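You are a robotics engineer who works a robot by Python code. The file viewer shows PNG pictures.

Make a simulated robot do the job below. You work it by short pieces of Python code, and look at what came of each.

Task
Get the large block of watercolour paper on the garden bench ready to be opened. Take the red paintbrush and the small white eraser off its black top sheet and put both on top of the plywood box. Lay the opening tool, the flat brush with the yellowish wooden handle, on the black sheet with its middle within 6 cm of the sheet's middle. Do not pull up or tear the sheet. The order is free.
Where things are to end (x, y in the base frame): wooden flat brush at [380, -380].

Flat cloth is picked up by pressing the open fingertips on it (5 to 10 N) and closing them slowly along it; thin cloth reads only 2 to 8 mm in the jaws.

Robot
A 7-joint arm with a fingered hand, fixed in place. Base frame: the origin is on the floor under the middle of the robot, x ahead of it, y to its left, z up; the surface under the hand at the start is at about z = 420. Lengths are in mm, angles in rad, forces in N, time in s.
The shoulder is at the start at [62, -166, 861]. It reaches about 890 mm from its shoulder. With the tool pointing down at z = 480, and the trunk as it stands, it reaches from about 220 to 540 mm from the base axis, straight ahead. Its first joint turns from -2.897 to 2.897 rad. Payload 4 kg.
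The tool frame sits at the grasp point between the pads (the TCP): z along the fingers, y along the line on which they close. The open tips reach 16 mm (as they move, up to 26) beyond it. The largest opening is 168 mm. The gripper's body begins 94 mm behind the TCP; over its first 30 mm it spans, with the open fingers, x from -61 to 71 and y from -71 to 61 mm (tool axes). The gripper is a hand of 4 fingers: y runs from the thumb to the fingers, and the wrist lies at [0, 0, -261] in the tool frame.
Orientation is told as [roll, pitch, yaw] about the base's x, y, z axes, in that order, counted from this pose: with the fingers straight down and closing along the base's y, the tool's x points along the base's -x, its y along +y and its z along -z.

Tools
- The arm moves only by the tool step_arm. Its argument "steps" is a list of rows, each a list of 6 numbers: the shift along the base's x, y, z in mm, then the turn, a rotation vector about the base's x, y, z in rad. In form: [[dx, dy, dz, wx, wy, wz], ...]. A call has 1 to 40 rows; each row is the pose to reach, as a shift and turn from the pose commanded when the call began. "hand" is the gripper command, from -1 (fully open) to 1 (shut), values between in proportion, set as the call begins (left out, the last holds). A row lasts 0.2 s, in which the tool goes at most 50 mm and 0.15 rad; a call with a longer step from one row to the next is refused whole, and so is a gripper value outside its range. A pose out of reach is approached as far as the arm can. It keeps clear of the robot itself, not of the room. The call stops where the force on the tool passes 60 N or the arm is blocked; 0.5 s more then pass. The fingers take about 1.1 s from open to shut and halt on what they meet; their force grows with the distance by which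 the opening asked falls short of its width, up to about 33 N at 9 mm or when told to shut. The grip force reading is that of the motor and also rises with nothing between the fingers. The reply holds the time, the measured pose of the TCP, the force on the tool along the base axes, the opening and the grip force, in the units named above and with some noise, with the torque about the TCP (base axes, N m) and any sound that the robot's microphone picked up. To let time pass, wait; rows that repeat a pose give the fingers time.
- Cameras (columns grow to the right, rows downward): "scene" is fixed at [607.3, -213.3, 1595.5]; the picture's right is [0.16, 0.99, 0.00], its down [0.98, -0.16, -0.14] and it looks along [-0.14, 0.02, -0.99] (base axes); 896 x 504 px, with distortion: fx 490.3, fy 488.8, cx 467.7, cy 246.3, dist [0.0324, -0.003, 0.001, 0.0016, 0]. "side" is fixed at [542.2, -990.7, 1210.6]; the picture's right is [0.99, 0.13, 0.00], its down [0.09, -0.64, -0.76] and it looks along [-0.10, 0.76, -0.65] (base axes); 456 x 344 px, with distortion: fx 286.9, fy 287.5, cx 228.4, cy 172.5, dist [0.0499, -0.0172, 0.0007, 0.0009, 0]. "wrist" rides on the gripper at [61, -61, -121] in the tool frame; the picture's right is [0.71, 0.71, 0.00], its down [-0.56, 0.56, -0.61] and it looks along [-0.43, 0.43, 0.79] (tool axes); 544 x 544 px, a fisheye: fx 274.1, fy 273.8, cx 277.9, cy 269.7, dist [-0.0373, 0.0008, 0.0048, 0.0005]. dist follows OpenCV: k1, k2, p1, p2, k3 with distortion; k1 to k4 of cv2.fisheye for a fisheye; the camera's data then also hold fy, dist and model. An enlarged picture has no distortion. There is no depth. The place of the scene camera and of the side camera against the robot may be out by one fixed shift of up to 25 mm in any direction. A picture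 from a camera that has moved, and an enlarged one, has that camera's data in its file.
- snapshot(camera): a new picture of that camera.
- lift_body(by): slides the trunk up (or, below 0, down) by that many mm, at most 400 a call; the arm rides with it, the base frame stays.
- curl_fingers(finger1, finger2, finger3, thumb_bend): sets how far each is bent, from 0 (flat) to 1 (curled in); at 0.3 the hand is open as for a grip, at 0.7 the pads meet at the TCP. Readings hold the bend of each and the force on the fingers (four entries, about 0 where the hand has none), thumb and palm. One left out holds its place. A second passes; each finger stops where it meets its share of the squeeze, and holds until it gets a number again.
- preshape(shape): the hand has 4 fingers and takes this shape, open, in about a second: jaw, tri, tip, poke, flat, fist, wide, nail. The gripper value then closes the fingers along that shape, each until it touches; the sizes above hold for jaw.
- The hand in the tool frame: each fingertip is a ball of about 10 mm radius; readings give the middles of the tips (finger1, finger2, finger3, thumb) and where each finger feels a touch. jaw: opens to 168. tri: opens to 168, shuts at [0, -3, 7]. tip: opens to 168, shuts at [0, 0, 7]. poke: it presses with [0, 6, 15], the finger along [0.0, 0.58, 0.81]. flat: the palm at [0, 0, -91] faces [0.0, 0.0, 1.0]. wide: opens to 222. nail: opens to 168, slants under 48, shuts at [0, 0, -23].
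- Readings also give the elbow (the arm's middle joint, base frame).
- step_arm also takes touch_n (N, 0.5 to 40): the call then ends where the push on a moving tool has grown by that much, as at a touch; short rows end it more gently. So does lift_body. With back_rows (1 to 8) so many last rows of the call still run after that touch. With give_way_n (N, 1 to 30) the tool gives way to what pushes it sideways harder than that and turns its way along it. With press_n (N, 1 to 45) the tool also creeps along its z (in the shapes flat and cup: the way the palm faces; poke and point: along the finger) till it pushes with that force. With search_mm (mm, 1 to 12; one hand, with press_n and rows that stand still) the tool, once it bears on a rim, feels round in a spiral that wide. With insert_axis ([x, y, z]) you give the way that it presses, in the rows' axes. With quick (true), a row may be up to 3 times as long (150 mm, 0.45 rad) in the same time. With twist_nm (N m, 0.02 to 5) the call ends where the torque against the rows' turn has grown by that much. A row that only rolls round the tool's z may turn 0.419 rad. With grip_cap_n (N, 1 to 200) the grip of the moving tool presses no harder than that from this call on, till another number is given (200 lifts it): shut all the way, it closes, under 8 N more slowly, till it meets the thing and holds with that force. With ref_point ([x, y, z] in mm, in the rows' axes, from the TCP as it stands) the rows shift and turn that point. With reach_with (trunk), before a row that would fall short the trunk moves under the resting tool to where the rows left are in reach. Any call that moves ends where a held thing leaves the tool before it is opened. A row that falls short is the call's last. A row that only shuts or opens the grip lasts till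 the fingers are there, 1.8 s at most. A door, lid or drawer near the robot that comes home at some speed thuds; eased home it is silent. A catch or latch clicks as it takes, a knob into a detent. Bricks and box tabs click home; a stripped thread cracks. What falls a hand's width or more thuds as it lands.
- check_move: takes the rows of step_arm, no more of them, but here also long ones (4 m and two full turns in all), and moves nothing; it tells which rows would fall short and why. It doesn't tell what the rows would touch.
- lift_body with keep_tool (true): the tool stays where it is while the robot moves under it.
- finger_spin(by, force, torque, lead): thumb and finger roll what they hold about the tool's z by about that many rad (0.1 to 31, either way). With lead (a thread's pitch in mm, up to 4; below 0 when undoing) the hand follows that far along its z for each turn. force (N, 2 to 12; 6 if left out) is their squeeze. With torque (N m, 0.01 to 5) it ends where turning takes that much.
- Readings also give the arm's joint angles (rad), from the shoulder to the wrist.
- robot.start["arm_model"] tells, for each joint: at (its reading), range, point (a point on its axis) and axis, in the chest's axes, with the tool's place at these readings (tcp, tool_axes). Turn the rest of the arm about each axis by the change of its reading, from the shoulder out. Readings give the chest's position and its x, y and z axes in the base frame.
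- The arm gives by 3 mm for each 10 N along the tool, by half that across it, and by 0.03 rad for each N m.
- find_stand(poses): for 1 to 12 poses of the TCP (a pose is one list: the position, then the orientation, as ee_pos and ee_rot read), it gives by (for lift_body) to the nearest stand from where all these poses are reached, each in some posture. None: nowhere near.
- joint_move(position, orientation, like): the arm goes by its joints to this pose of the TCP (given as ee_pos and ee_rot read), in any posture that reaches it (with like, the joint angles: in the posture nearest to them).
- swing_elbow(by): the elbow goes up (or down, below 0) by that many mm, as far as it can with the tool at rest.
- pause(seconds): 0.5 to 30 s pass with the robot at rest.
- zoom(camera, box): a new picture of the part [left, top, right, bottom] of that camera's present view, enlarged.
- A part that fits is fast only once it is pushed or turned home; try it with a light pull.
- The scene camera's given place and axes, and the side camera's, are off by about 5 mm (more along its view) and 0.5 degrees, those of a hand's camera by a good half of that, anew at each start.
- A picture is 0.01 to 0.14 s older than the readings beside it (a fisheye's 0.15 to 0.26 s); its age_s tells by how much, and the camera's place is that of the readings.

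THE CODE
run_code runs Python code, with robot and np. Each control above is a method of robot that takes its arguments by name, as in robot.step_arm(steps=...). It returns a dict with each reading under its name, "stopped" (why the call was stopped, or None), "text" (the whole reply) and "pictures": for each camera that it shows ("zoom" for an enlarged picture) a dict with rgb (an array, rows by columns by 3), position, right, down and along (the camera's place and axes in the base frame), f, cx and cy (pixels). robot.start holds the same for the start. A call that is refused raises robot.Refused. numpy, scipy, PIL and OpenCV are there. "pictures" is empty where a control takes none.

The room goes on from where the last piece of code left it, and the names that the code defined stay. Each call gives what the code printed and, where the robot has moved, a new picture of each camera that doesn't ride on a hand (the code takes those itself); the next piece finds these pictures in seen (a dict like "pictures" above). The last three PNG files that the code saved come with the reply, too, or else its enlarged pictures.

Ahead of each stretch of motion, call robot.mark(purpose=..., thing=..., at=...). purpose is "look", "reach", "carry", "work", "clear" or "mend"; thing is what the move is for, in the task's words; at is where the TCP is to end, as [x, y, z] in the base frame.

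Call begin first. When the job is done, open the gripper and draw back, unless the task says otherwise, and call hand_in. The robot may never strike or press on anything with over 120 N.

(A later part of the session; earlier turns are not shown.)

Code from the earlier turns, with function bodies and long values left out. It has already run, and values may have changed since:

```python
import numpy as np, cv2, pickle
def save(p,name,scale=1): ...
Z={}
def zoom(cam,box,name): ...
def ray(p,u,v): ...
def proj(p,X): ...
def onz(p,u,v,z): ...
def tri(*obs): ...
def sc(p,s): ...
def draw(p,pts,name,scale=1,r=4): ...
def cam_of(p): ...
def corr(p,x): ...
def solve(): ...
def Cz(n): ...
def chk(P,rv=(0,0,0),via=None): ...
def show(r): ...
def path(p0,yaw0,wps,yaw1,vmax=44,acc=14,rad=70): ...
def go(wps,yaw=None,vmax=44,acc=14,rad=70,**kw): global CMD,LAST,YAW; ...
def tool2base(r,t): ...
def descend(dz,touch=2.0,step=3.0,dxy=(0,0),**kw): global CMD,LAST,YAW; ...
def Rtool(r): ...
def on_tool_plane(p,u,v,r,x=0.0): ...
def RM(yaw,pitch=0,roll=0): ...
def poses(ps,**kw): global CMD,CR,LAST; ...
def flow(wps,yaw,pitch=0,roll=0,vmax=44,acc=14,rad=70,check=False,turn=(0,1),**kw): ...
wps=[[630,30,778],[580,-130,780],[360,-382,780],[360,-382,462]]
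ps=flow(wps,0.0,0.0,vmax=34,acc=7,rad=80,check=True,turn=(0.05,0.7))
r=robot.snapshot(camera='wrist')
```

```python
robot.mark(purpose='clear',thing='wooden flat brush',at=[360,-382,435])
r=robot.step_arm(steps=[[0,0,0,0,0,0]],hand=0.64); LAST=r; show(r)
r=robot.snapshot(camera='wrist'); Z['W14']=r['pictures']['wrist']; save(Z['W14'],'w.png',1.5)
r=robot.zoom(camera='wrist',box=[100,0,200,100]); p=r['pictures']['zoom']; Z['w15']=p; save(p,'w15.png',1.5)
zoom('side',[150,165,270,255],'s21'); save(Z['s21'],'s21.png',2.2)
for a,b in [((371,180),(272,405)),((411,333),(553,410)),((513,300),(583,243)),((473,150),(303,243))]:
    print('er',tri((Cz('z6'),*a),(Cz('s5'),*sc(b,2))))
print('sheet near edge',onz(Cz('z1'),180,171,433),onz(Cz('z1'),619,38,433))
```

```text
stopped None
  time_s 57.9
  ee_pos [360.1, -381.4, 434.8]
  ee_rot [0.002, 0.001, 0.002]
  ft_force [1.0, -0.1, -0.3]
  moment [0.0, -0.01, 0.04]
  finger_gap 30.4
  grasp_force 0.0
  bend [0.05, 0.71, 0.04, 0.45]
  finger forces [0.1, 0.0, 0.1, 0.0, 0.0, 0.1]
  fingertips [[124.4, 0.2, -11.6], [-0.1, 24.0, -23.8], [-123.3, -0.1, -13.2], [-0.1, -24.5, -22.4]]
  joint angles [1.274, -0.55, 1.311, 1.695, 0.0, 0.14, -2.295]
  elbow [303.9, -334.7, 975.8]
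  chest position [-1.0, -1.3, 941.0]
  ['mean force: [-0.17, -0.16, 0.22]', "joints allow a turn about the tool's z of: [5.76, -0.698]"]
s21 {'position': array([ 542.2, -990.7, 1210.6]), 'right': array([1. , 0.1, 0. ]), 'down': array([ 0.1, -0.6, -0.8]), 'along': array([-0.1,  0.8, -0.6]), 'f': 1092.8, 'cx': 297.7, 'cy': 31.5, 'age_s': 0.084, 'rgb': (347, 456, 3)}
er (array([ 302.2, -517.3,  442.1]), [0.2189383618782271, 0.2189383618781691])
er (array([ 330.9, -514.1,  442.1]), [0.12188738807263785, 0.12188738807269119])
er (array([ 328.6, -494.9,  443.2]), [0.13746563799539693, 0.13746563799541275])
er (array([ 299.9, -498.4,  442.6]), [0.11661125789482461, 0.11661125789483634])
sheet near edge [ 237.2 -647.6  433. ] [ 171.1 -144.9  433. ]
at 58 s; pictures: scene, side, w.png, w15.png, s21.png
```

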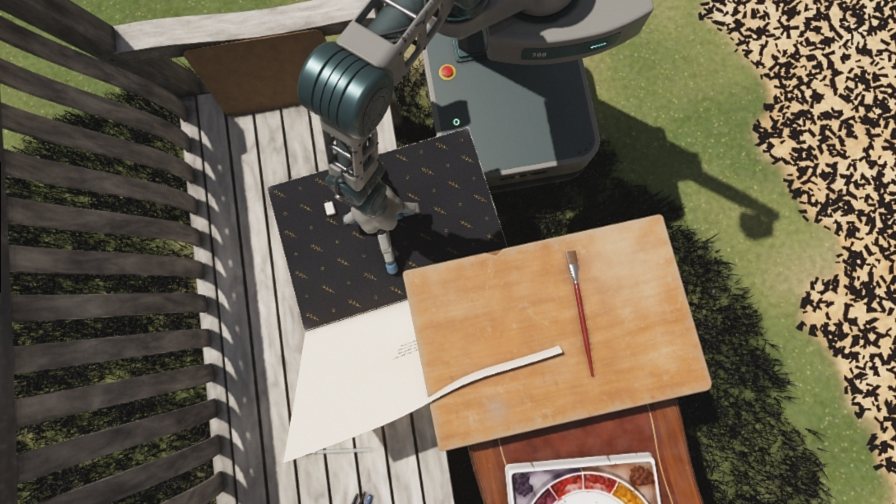

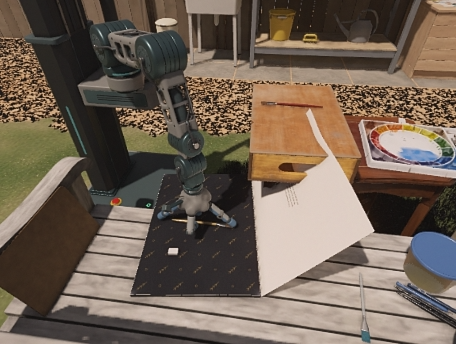

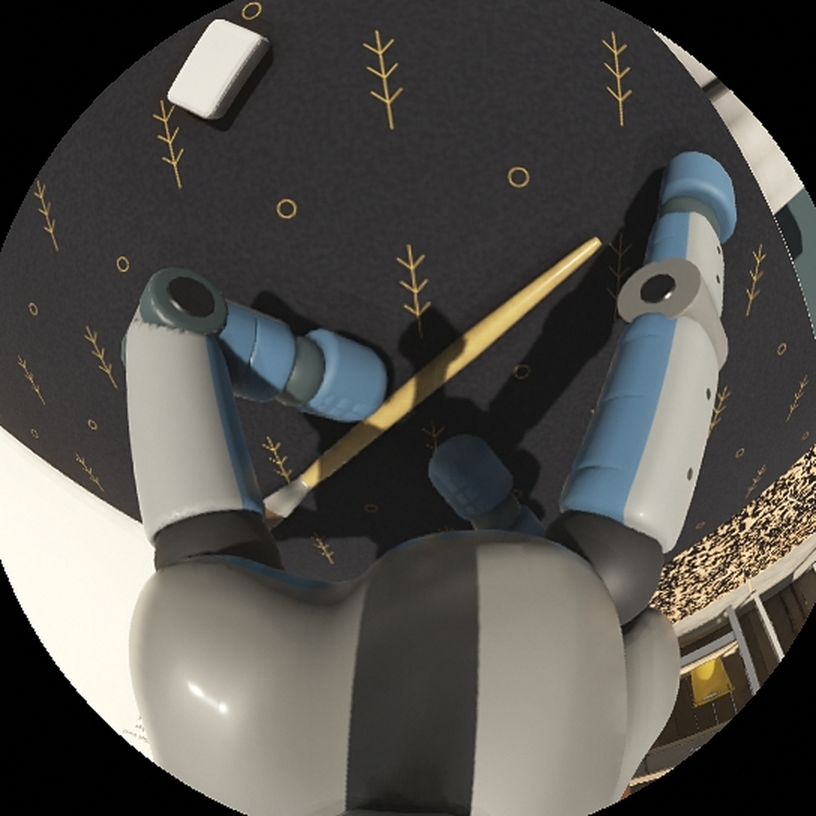

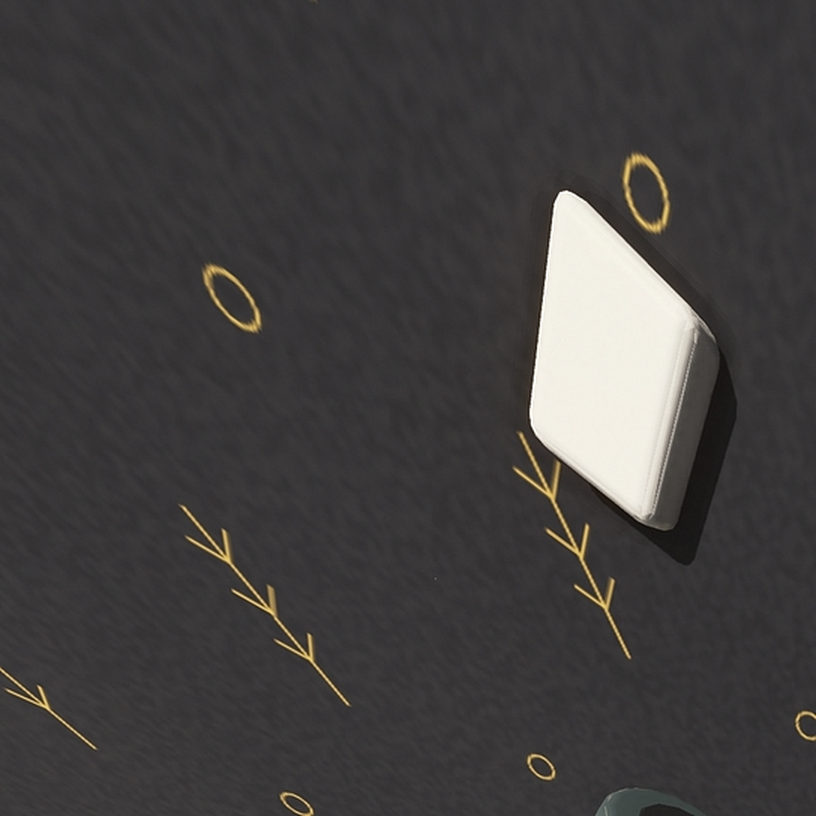

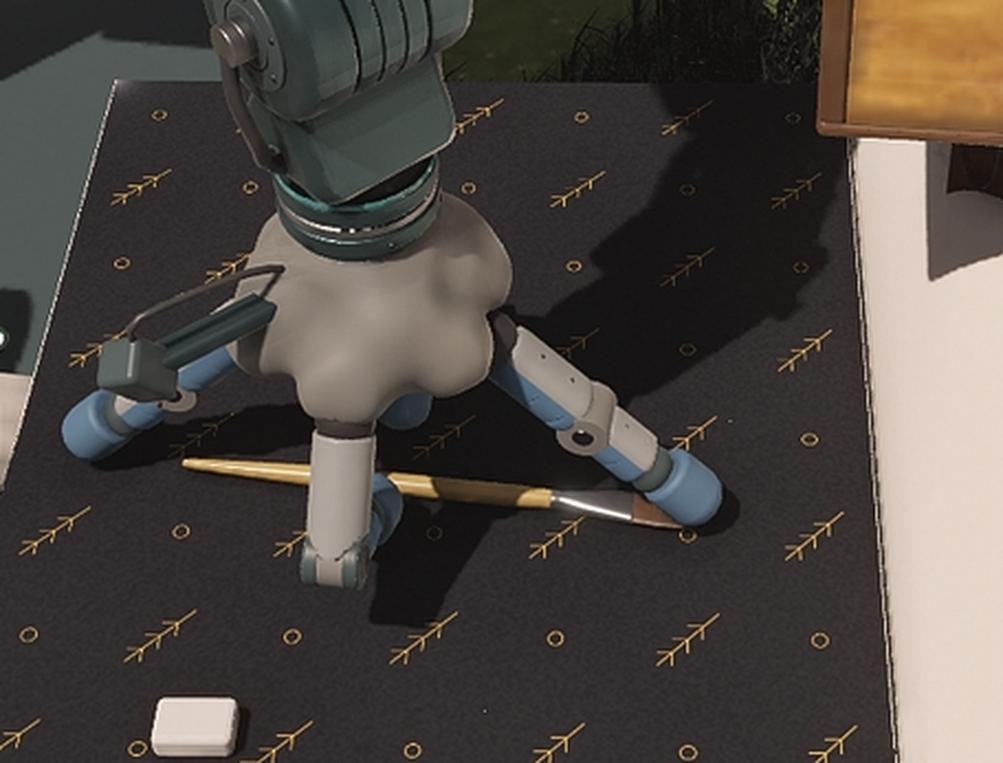

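```python
print(np.mean([onz(Cz('w15'),*sc(u,1.5),442.5) for u in [(560,186),(702,320),(649,526),(527,426)]],axis=0))
robot.mark(purpose='reach',thing='white eraser',at=[316,-506,422])
wps=[[360,-382,462],[316,-506.2,464],[316,-506.2,431]]
r=flow(wps,0.116,-0.055,vmax=26,acc=9,rad=26,turn=(0.12,0.85))
r=robot.zoom(camera='wrist',box=[180,190,380,390]); p=r['pictures']['zoom']; Z['w16']=p; save(p,'w16.png',1.5)
zoom('scene',[280,130,480,330],'z11')
```

```text
[ 315.5 -506.1  442.5]
  stopped None
  time_s 60.4
  ee_pos [317.3, -505.3, 427.7]
  ee_rot [-0.001, -0.049, 0.116]
  ft_force [-0.3, 0.5, -0.6]
  moment [0.0, 0.01, 0.01]
  finger_gap 30.4
  grasp_force 0.0
  bend [0.05, 0.71, 0.04, 0.45]
  finger forces [0.0, 0.1, 0.0, 0.0, 0.0, 0.1]
  fingertips [[124.4, 0.2, -11.6], [-0.1, 24.0, -23.8], [-123.3, -0.1, -13.2], [-0.1, -24.5, -22.4]]
  joint angles [1.4, -0.379, 1.435, 1.321, -0.051, 0.365, -2.688]
  elbow [225.9, -388.3, 940.1]
  chest position [-1.0, -1.3, 941.0]
  ["joints allow a turn about the tool's z of: [5.934, -0.349]"]
z11 {'position': array([ 607.3, -213.3, 1595.5]), 'right': array([0.2, 1. , 0. ]), 'down': array([ 1. , -0.2, -0.1]), 'along': array([-0.1,  0. , -1. ]), 'f': 1237.1, 'cx': 668.5, 'cy': 293.9, 'age_s': 0.098, 'rgb': (506, 896, 3)}
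at 60 s; pictures: scene, side, w16.png, z11.png
```

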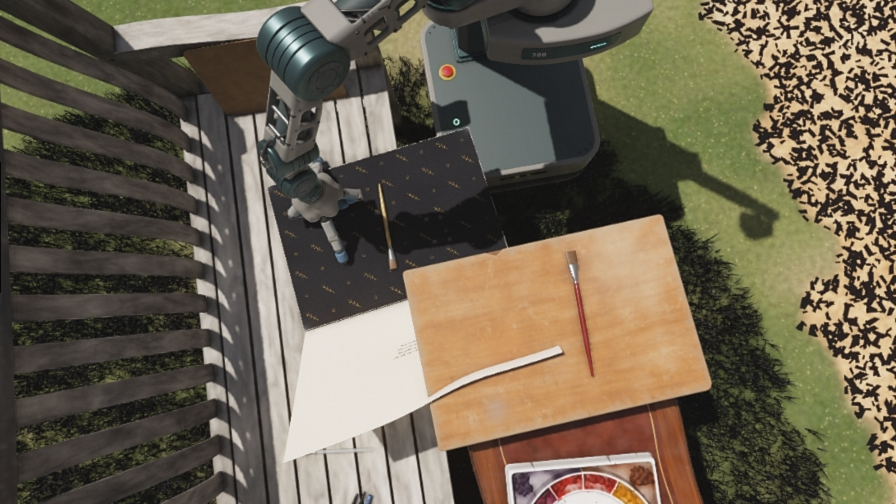

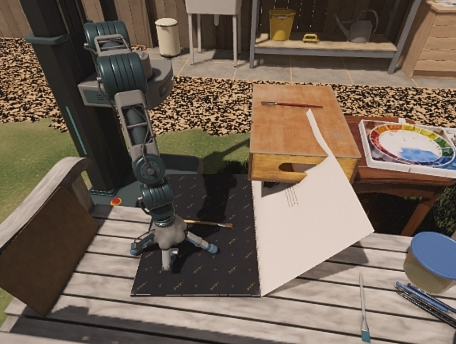

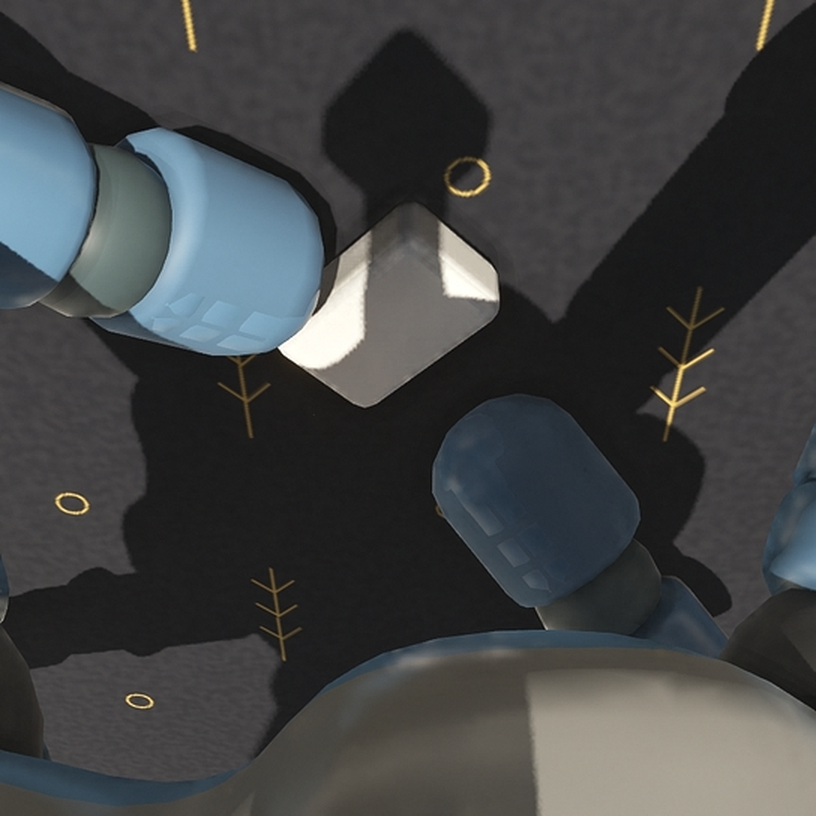

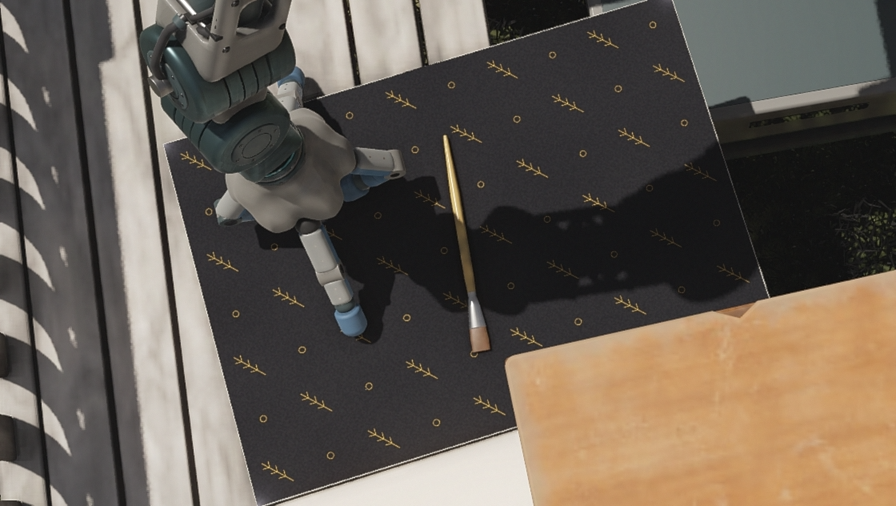

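```python
print('brush',onz(Cz('z11'),445,136,437),onz(Cz('z11'),481,351,437))
r=descend(16,touch=2.5,step=1.6,dxy=(-0.5,-0.6))
```

```text
brush [ 275.5 -382.1  437. ] [ 485.4 -380.1  437. ]
  stopped stopped in row 7: the force on the tool changed by as much as was asked; the commanded pose now lies on the row's line, as far along as the tool got
  time_s 62.3
  ee_pos [317.4, -507.2, 423.2]
  ee_rot [-0.001, -0.051, 0.114]
  ft_force [-0.5, 0.4, 0.4]
  moment [0.04, -0.07, -0.07]
  finger_gap 30.4
  grasp_force 0.0
  bend [0.02, 0.71, 0.03, 0.45]
  finger forces [0.2, 0.1, 0.1, 0.0, 0.0, 0.0]
  fingertips [[125.2, -0.2, -13.4], [-0.1, 24.0, -23.8], [-125.0, 0.4, -12.9], [-0.1, -24.5, -22.4]]
  joint angles [1.395, -0.37, 1.461, 1.293, -0.051, 0.365, -2.691]
  elbow [225.5, -386.5, 934.3]
  chest position [-1.0, -1.3, 941.0]
  ["joints allow a turn about the tool's z of: [5.934, -0.349]", "stopped in row 7: the force on the tool changed by as much as was asked; the commanded pose now lies on the row's line, as far along as the tool got"]
at 62 s; pictures: scene, side
```

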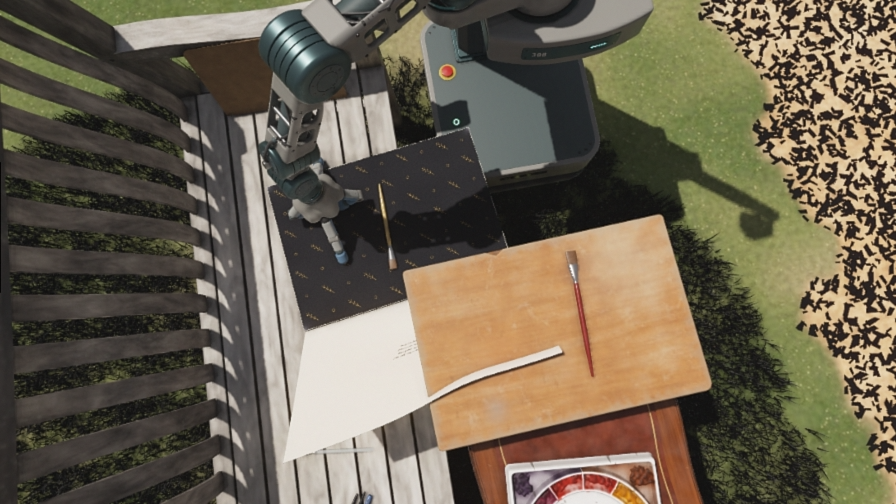

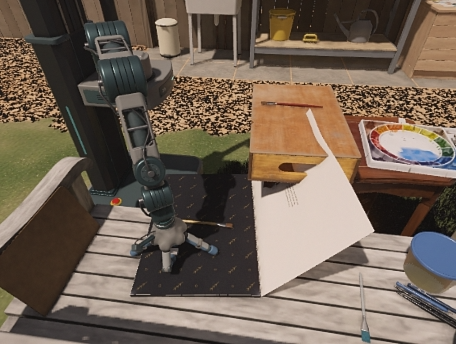

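```python
r=robot.step_arm(steps=[[0,0,0,0,0,0]]*2,hand=1.0,grip_cap_n=5,press_n=2.5); LAST=r; show(r)
r=robot.zoom(camera='wrist',box=[180,190,380,390]); p=r['pictures']['zoom']; Z['w17']=p; save(p,'w17.png',1.5)
```

```text
stopped None
  time_s 63.9
  ee_pos [317.6, -507.1, 424.6]
  ee_rot [-0.001, -0.05, 0.113]
  ft_force [1.5, 0.5, 5.6]
  moment [-0.01, 0.11, -0.05]
  finger_gap 14.8
  grasp_force 5.3
  bend [0.08, 0.74, 0.06, 0.53]
  finger forces [3.3, 4.9, 0.2, 0.0, 5.2, 0.1]
  fingertips [[121.4, 0.2, -10.2], [-0.2, 18.3, -23.0], [-122.4, -0.1, -12.2], [0.3, -16.6, -23.0]]
  joint angles [1.393, -0.372, 1.457, 1.295, -0.049, 0.367, -2.688]
  elbow [225.1, -388.5, 935.8]
  chest position [-1.1, -1.1, 941.1]
  ['mean force: [0.55, -0.55, 4.64]', 'touch: [[121.2, 0.3, -1.6], [-0.3, 10.3, -21.1], -, [0.6, -9.0, -21.9]]', "joints allow a turn about the tool's z of: [5.934, -0.349]"]
at 64 s; pictures: scene, side, w17.png
```

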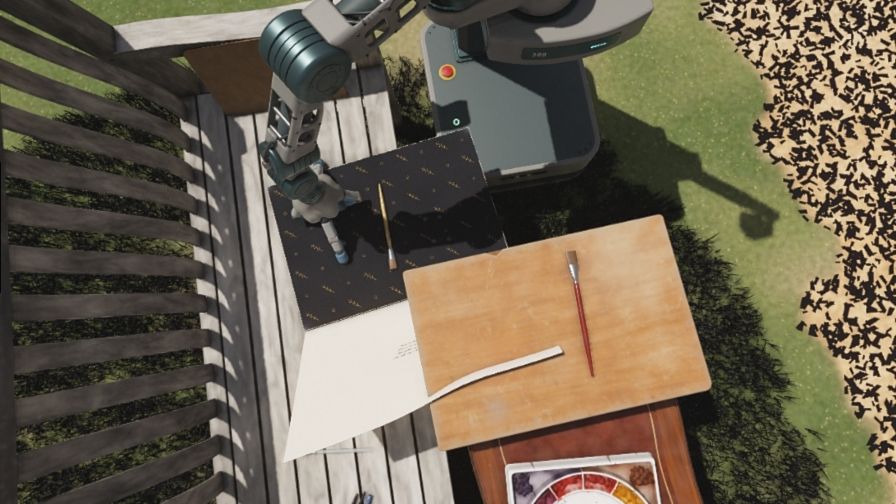

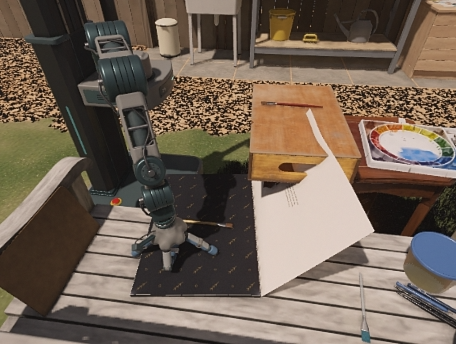

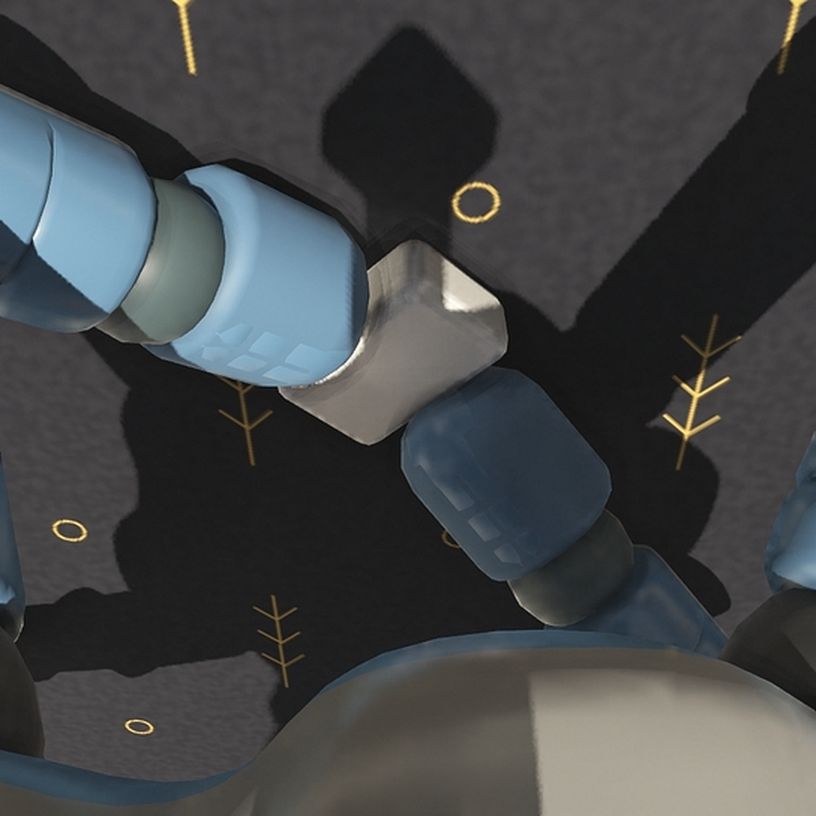

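```python
robot.mark(purpose='carry',thing='white eraser',at=[640,-150,713])
CMD=np.array([316,-506.8,424.0])
r=poses([([316,-506.8,424+d],0.116,-0.055) for d in (4,11,19,27,35,40)])
r=robot.zoom(camera='wrist',box=[180,190,380,390]); p=r['pictures']['zoom']; Z['w18']=p; save(p,'w18.png',1.5)
```

```text
stopped None
  time_s 65.4
  ee_pos [317.5, -507.1, 461.0]
  ee_rot [0.001, -0.05, 0.115]
  ft_force [0.2, -0.3, -0.2]
  moment [-0.01, 0.02, 0.02]
  finger_gap 14.8
  grasp_force 4.9
  bend [0.23, 0.74, 0.24, 0.53]
  finger forces [0.0, 4.8, 0.0, 0.0, 5.1, 0.0]
  fingertips [[101.5, -0.1, 3.0], [-0.2, 18.3, -23.0], [-101.0, 0.5, 2.7], [0.3, -16.6, -23.0]]
  joint angles [1.412, -0.396, 1.319, 1.424, -0.049, 0.374, -2.683]
  elbow [224.2, -388.8, 971.6]
  chest position [-1.0, -1.4, 941.0]
  ['touch: [-, [0.2, 9.5, -21.7], -, [0.4, -10.2, -22.1]]', "joints allow a turn about the tool's z of: [5.934, -0.349]"]
at 65 s; pictures: scene, side, w18.png
```

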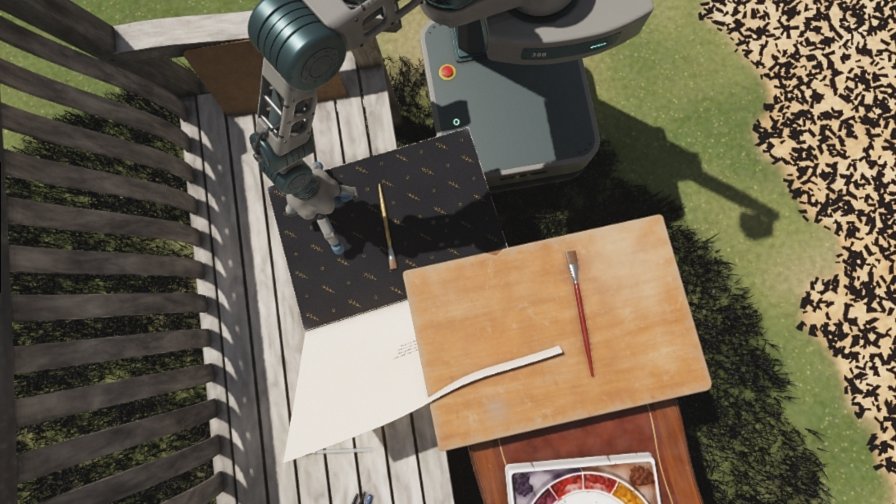

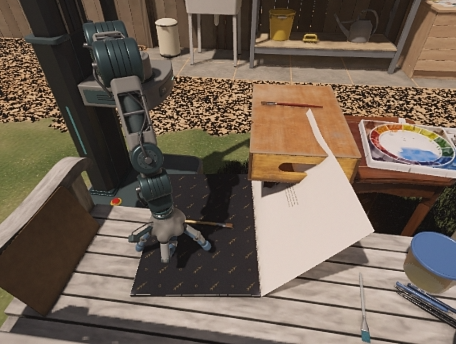

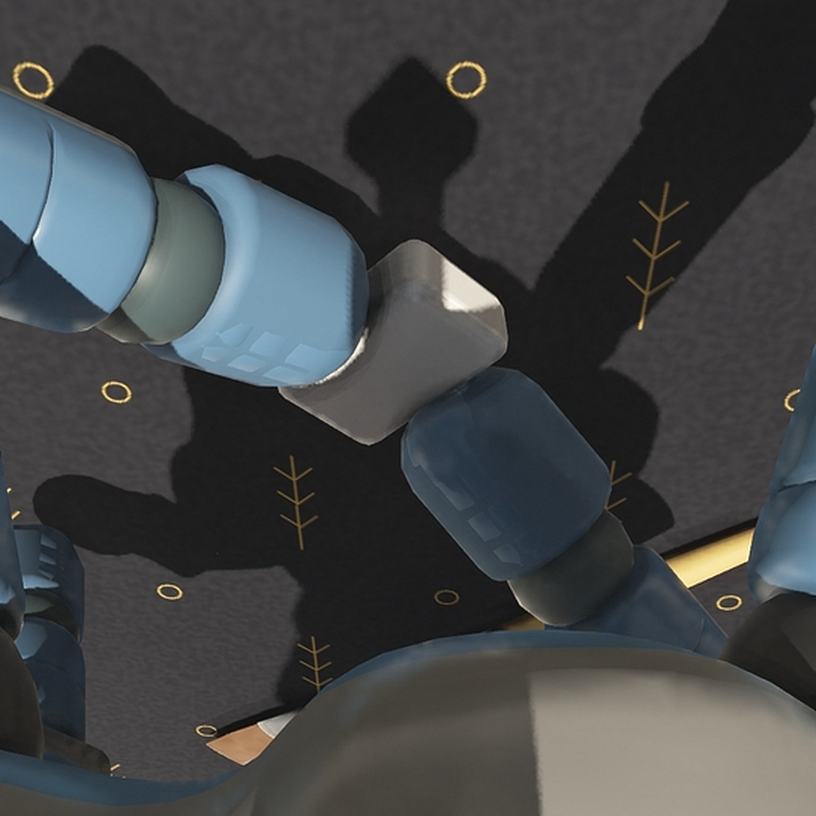

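```python
robot.mark(purpose='carry',thing='white eraser',at=[580,62,701])
wps=[[335,-460,775],[580,62,780],[580,62,724]]
ps=flow(wps,0.04,-0.16,vmax=44,acc=10,rad=110,check=True)
print([p[0].round().tolist() for p in ps])
```

```text
25 every row is in reach
fingertips at the last pose, as now bent (base frame): [[481.0, 58.0, 703.0], [576.0, 80.0, 745.0], [682.0, 66.0, 736.0], [578.0, 45.0, 745.0]]
[[316.0, -506.0, 471.0], [317.0, -503.0, 487.0], [319.0, -500.0, 512.0], [321.0, -494.0, 548.0], [324.0, -488.0, 589.0], [326.0, -482.0, 631.0], [329.0, -475.0, 673.0], [334.0, -463.0, 713.0], [344.0, -440.0, 747.0], [360.0, -407.0, 768.0], [377.0, -370.0, 776.0], [395.0, -331.0, 776.0], [413.0, -293.0, 777.0], [431.0, -255.0, 777.0], [449.0, -217.0, 777.0], [467.0, -178.0, 778.0], [485.0, -140.0, 778.0], [503.0, -102.0, 778.0], [521.0, -63.0, 779.0], [539.0, -25.0, 779.0], [557.0, 13.0, 775.0], [572.0, 44.0, 765.0], [579.0, 60.0, 747.0], [580.0, 62.0, 731.0], [580.0, 62.0, 724.0]]
at 65 s; pictures: scene, side
```

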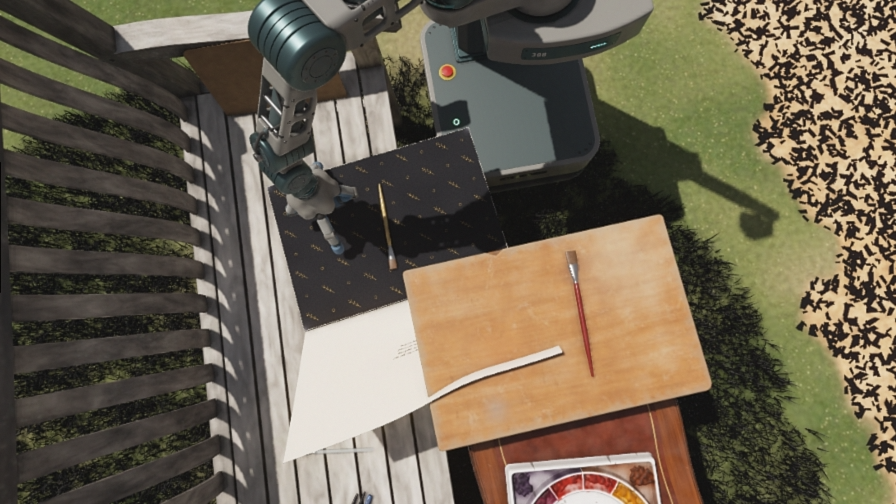

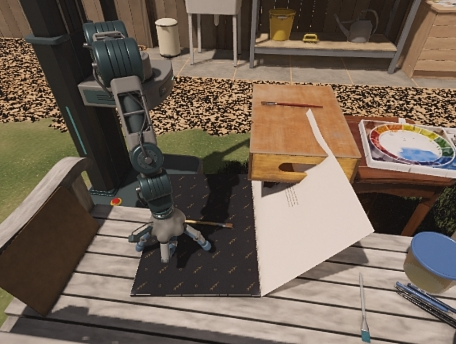

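```python
wps=[[335,-460,775],[577,62,780],[577,62,728]]
r=flow(wps,0.04,-0.16,vmax=44,acc=10,rad=110)
if r['stopped'] is None and r['finger_gap']>10:
    r=descend(34,touch=2.0,step=2.5,grip_cap_n=2)
r=robot.snapshot(camera='wrist'); Z['W15']=r['pictures']['wrist']; save(Z['W15'],'w.png',1.5)
zoom('side',[225,50,335,133],'s22'); save(Z['s22'],'s22.png',2.2)
```

```text
stopped None
  time_s 70.8
  ee_pos [578.0, 61.6, 727.5]
  ee_rot [0.001, -0.157, 0.046]
  ft_force [1.1, 0.0, -0.1]
  moment [0.05, 0.0, 0.04]
  finger_gap 14.7
  grasp_force 4.7
  bend [0.23, 0.74, 0.24, 0.53]
  finger forces [0.0, 4.7, 0.0, 0.0, 4.7, 0.0]
  fingertips [[101.5, -0.1, 3.0], [-0.2, 18.3, -23.0], [-101.0, 0.5, 2.7], [0.3, -16.6, -23.0]]
  joint angles [0.454, -0.852, 0.387, 2.007, 0.065, 0.599, -1.258]
  elbow [327.2, -18.7, 1170.6]
  chest position [-0.9, -1.2, 940.7]
  ['touch: [-, [-0.4, 10.3, -21.1], -, [0.2, -9.9, -21.5]]', "joints allow a turn about the tool's z of: [4.538, -1.745]"]
  stopped stopped in row 12: the force on the tool changed by as much as was asked; the commanded pose now lies on the row's line, as far along as the tool got
  time_s 73.6
  ee_pos [577.3, 62.6, 702.5]
  ee_rot [0.002, -0.157, 0.046]
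  ft_force [0.9, 0.3, 0.8]
  moment [-0.01, 0.02, 0.0]
  finger_gap 15.6
  grasp_force 1.6
  bend [0.13, 0.74, 0.12, 0.52]
  finger forces [0.0, 3.6, 0.1, 0.0, 3.7, 0.1]
  fingertips [[115.4, 0.1, -5.6], [-0.2, 18.3, -23.0], [-115.3, -0.1, -5.7], [0.3, -16.6, -23.0]]
  joint angles [0.45, -0.846, 0.45, 2.014, 0.061, 0.527, -1.253]
  elbow [343.7, -14.5, 1162.1]
  chest position [-1.0, -1.2, 940.7]
  ['touch: [-, [0.2, 9.9, -23.1], -, [-0.6, -10.4, -22.7]]', "joints allow a turn about the tool's z of: [4.538, -1.745]", "stopped in row 12: the force on the tool changed by as much as was asked; the commanded pose now lies on the row's line, as far along as the tool got"]
s22 {'position': array([ 542.2, -990.7, 1210.6]), 'right': array([1. , 0.1, 0. ]), 'down': array([ 0.1, -0.6, -0.8]), 'along': array([-0.1,  0.8, -0.6]), 'f': 1198.5, 'cx': 14.0, 'cy': 508.5, 'age_s': 0.064, 'rgb': (347, 456, 3)}
at 74 s; pictures: scene, side, w.png, s22.png
```

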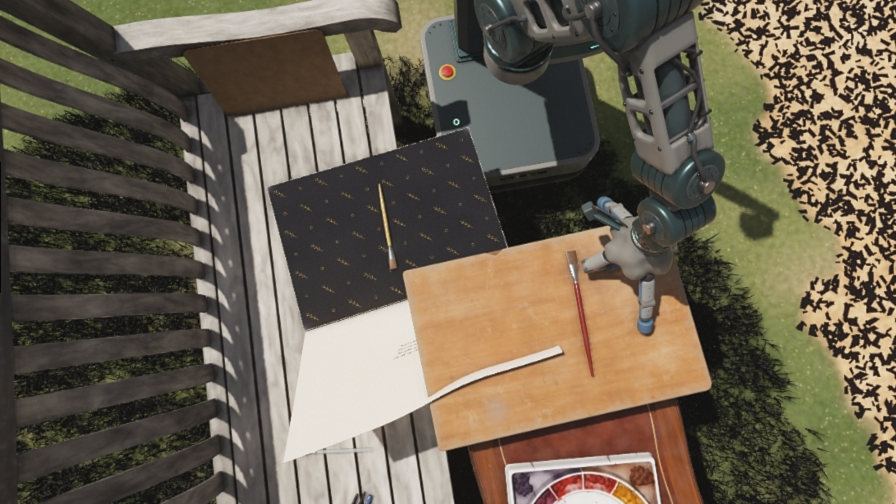

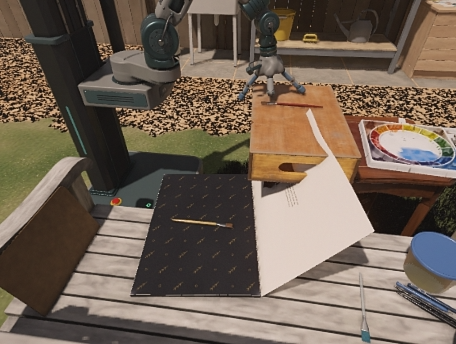

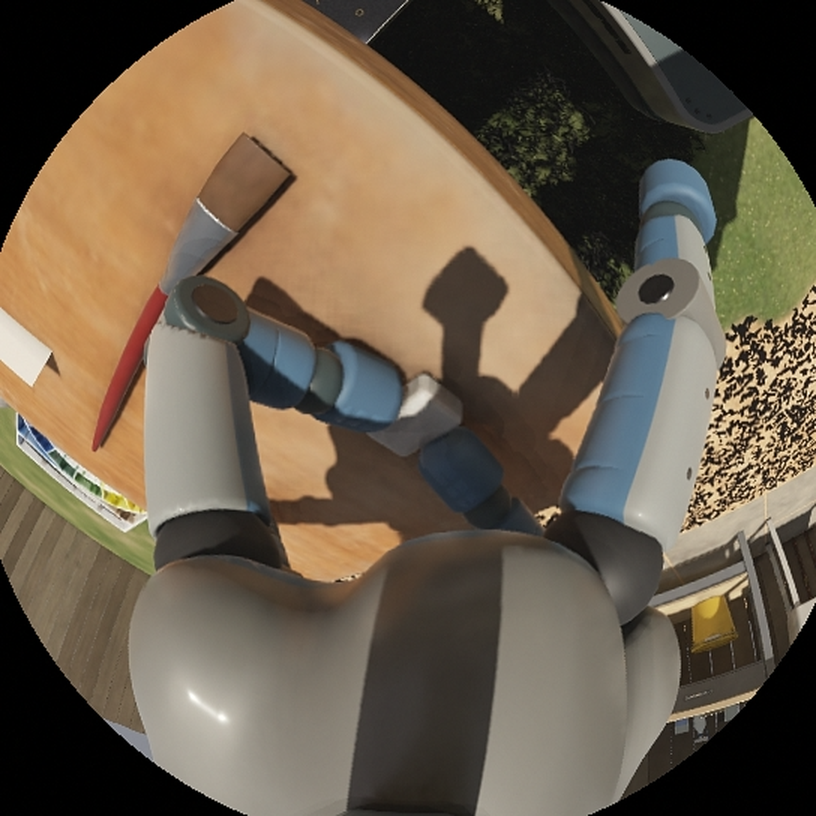

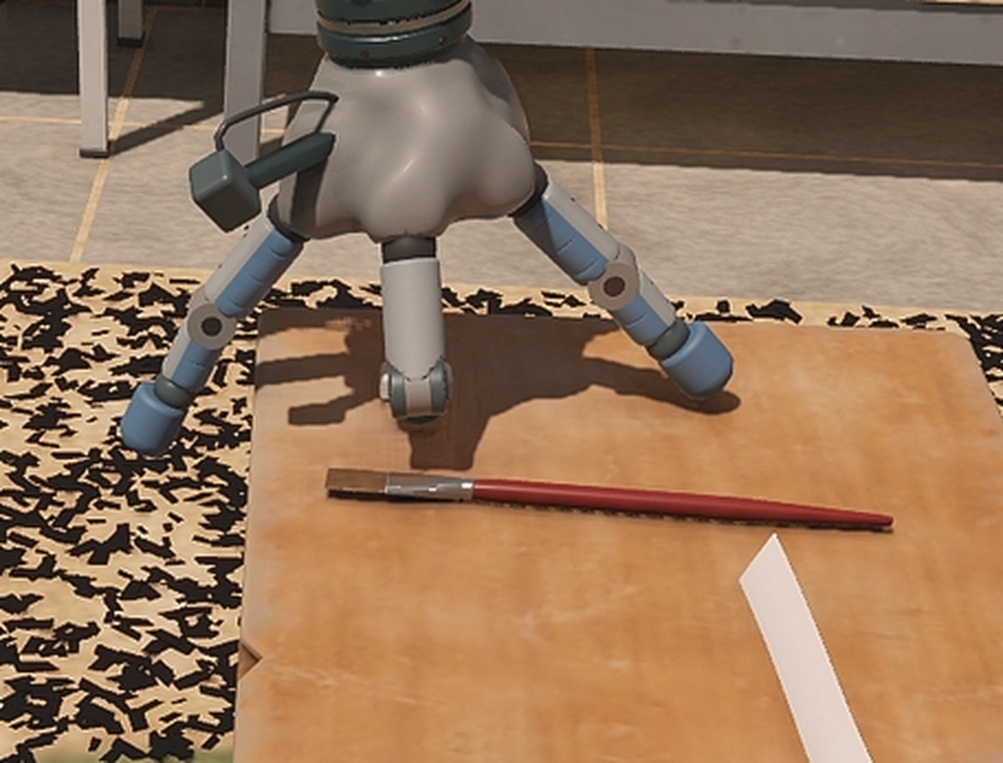

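```python
robot.mark(purpose='clear',thing='white eraser',at=[470,0,860])
r=robot.step_arm(steps=[[0,0,0,0,0,0]],hand=0.6); LAST=r; show(r)
r=poses([([577,62,702.5+d],0.04,-0.16) for d in (6,18,36,58)])
r=flow([[565,56,830],[460,0,865]],0.0,0.0,vmax=36,acc=16,rad=50,hand=-1.0,grip_cap_n=200)
zoom('scene',[390,190,730,470],'z12')
zoom('scene',[250,110,530,340],'z13')
zoom('side',[230,70,390,200],'s23'); save(Z['s23'],'s23.png',2)
```

```text
stopped None
  time_s 75.0
  ee_pos [577.3, 62.5, 702.4]
  ee_rot [0.002, -0.157, 0.046]
  ft_force [0.2, 0.0, 0.0]
  moment [-0.02, 0.0, 0.0]
  finger_gap 33.2
  grasp_force 0.1
  bend [0.05, 0.69, 0.06, 0.45]
  finger forces [0.0, 0.1, 0.0, 0.0, 0.0, 0.1]
  fingertips [[123.1, -0.4, -12.5], [0.3, 26.0, -23.3], [-124.1, 0.6, -11.8], [0.5, -26.1, -22.2]]
  joint angles [0.45, -0.846, 0.45, 2.016, 0.061, 0.527, -1.253]
  elbow [343.7, -14.5, 1162.1]
  chest position [-1.0, -1.2, 940.7]
  ['mean force: [0.2, 0.02, 0.36]', "joints allow a turn about the tool's z of: [4.538, -1.745]"]
  stopped None
  time_s 76.3
  ee_pos [578.0, 62.8, 759.3]
  ee_rot [0.001, -0.159, 0.037]
  ft_force [-0.1, -0.4, -0.1]
  moment [0.0, -0.03, 0.0]
  finger_gap 33.2
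  grasp_force 0.1
  bend [0.05, 0.69, 0.05, 0.45]
  finger forces [0.1, 0.1, 0.0, 0.0, 0.1, 0.0]
  fingertips [[124.2, 0.5, -11.9], [0.3, 26.0, -23.3], [-124.6, 0.1, -12.9], [0.5, -26.1, -22.2]]
  joint angles [0.442, -0.838, 0.309, 1.983, 0.072, 0.698, -1.262]
  elbow [312.4, -31.3, 1177.7]
  chest position [-0.9, -1.2, 940.7]
  ["joints allow a turn about the tool's z of: [4.538, -1.745]"]
  stopped None
  time_s 78.4
  ee_pos [459.8, 2.0, 864.2]
  ee_rot [0.002, -0.002, 0.002]
  ft_force [-0.1, 0.5, -0.2]
  moment [0.0, 0.01, -0.02]
  finger_gap 167.1
  grasp_force 0.0
  bend [0.05, 0.3, 0.05, 0.31]
  finger forces [0.1, 0.0, 0.0, 0.0, 0.1, 0.0]
  fingertips [[124.2, 0.5, -11.9], [-0.1, 94.0, 6.8], [-124.6, 0.1, -12.9], [-0.4, -92.9, 5.5]]
  joint angles [0.557, -0.883, -0.155, 2.136, -0.003, 1.155, -1.243]
  elbow [198.0, -89.2, 1205.0]
  chest position [-0.9, -1.1, 940.7]
  ["joints allow a turn about the tool's z of: [4.712, -1.745]"]
z12 {'position': array([ 607.3, -213.3, 1595.5]), 'right': array([0.2, 1. , 0. ]), 'down': array([ 1. , -0.2, -0.1]), 'along': array([-0.1,  0. , -1. ]), 'f': 888.5, 'cx': 283.3, 'cy': 102.2, 'age_s': 0.034, 'rgb': (506, 896, 3)}
z13 {'position': array([ 607.3, -213.3, 1595.5]), 'right': array([0.2, 1. , 0. ]), 'down': array([ 1. , -0.2, -0.1]), 'along': array([-0.1,  0. , -1. ]), 'f': 1076.8, 'cx': 617.7, 'cy': 299.7, 'age_s': 0.034, 'rgb': (506, 896, 3)}
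s23 {'position': array([ 542.2, -990.7, 1210.6]), 'right': array([1. , 0.1, 0. ]), 'down': array([ 0.1, -0.6, -0.8]), 'along': array([-0.1,  0.8, -0.6]), 'f': 770.3, 'cx': 12.2, 'cy': 273.1, 'age_s': 0.052, 'rgb': (347, 456, 3)}
at 78 s; pictures: scene, side, z12.png, z13.png, s23.png
```

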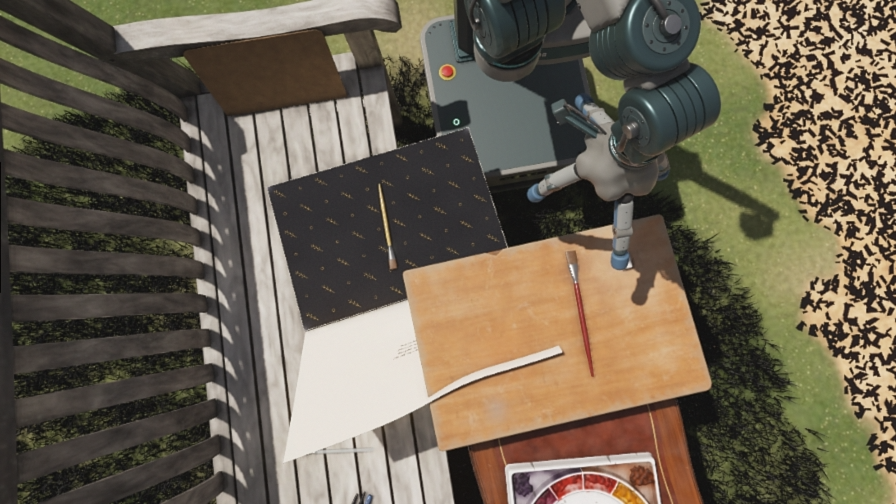

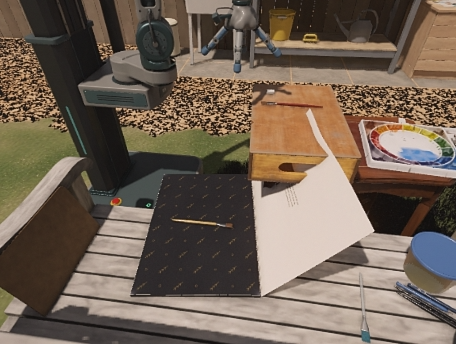

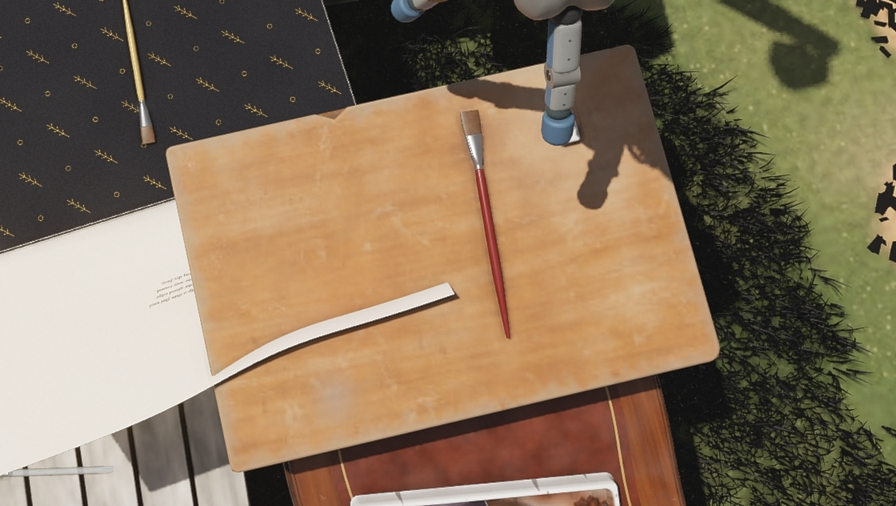

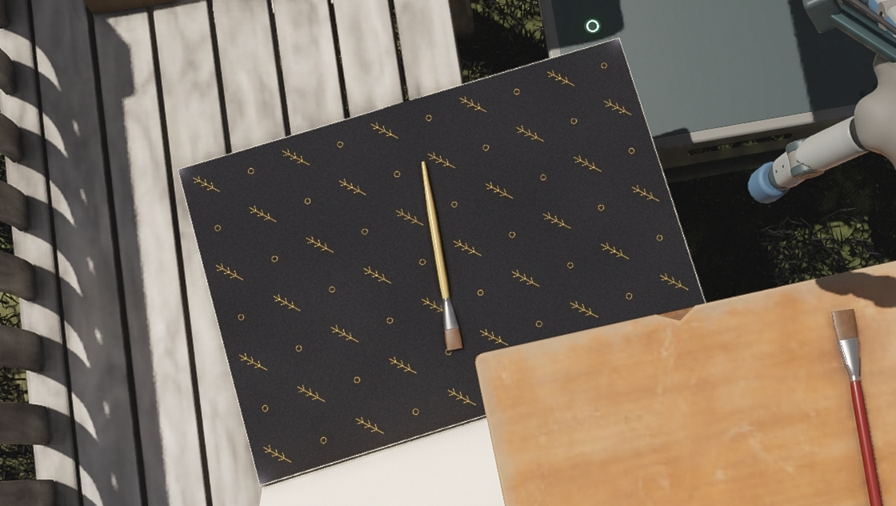

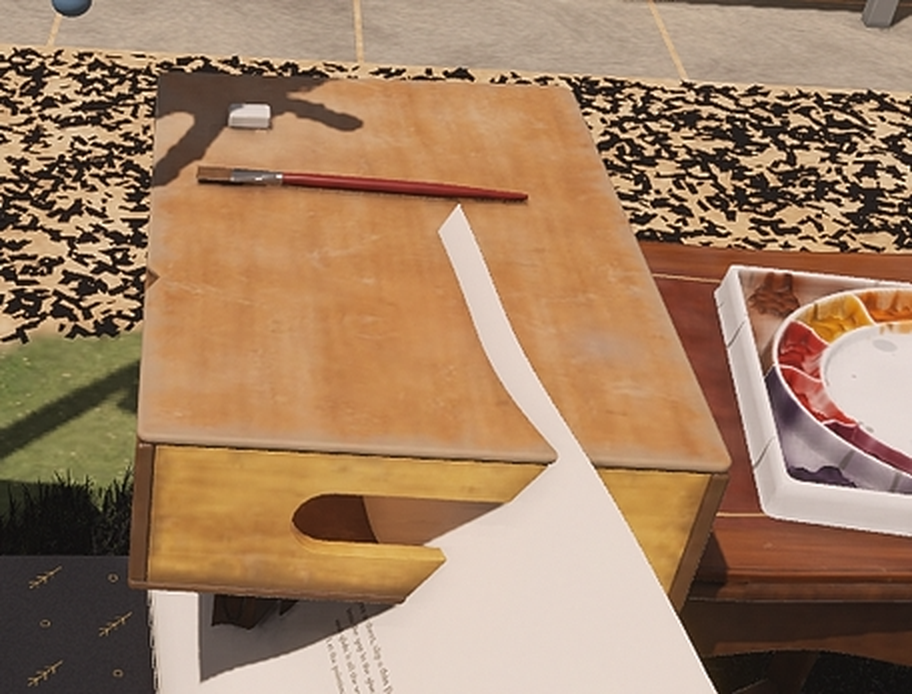

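```python
a,b=onz(Cz('z13'),423,162,437),onz(Cz('z13'),454,349,437); m=(a+b)/2
sm=(onz(Cz('z13'),619,38,433)+onz(Cz('z13'),262,485,433))/2
print('flat brush middle',m,'sheet middle',sm,np.linalg.norm((m-sm)[:2]))
print('red',onz(Cz('z12'),470,111,718),onz(Cz('z12'),508,338,718),'eraser',onz(Cz('s23'),*sc((250,114),2),720))
```

```text
flat brush middle [ 380.  -381.4  437. ] sheet middle [ 381.2 -374.   433. ] 7.465595904508513
red [543.  -25.8 718. ] [763.  -34.7 718. ] eraser [576.4  66.6 720. ]
at 78 s; pictures: none, as the robot has not moved
```

Request:
hand_in()

```text
Handed in.
```

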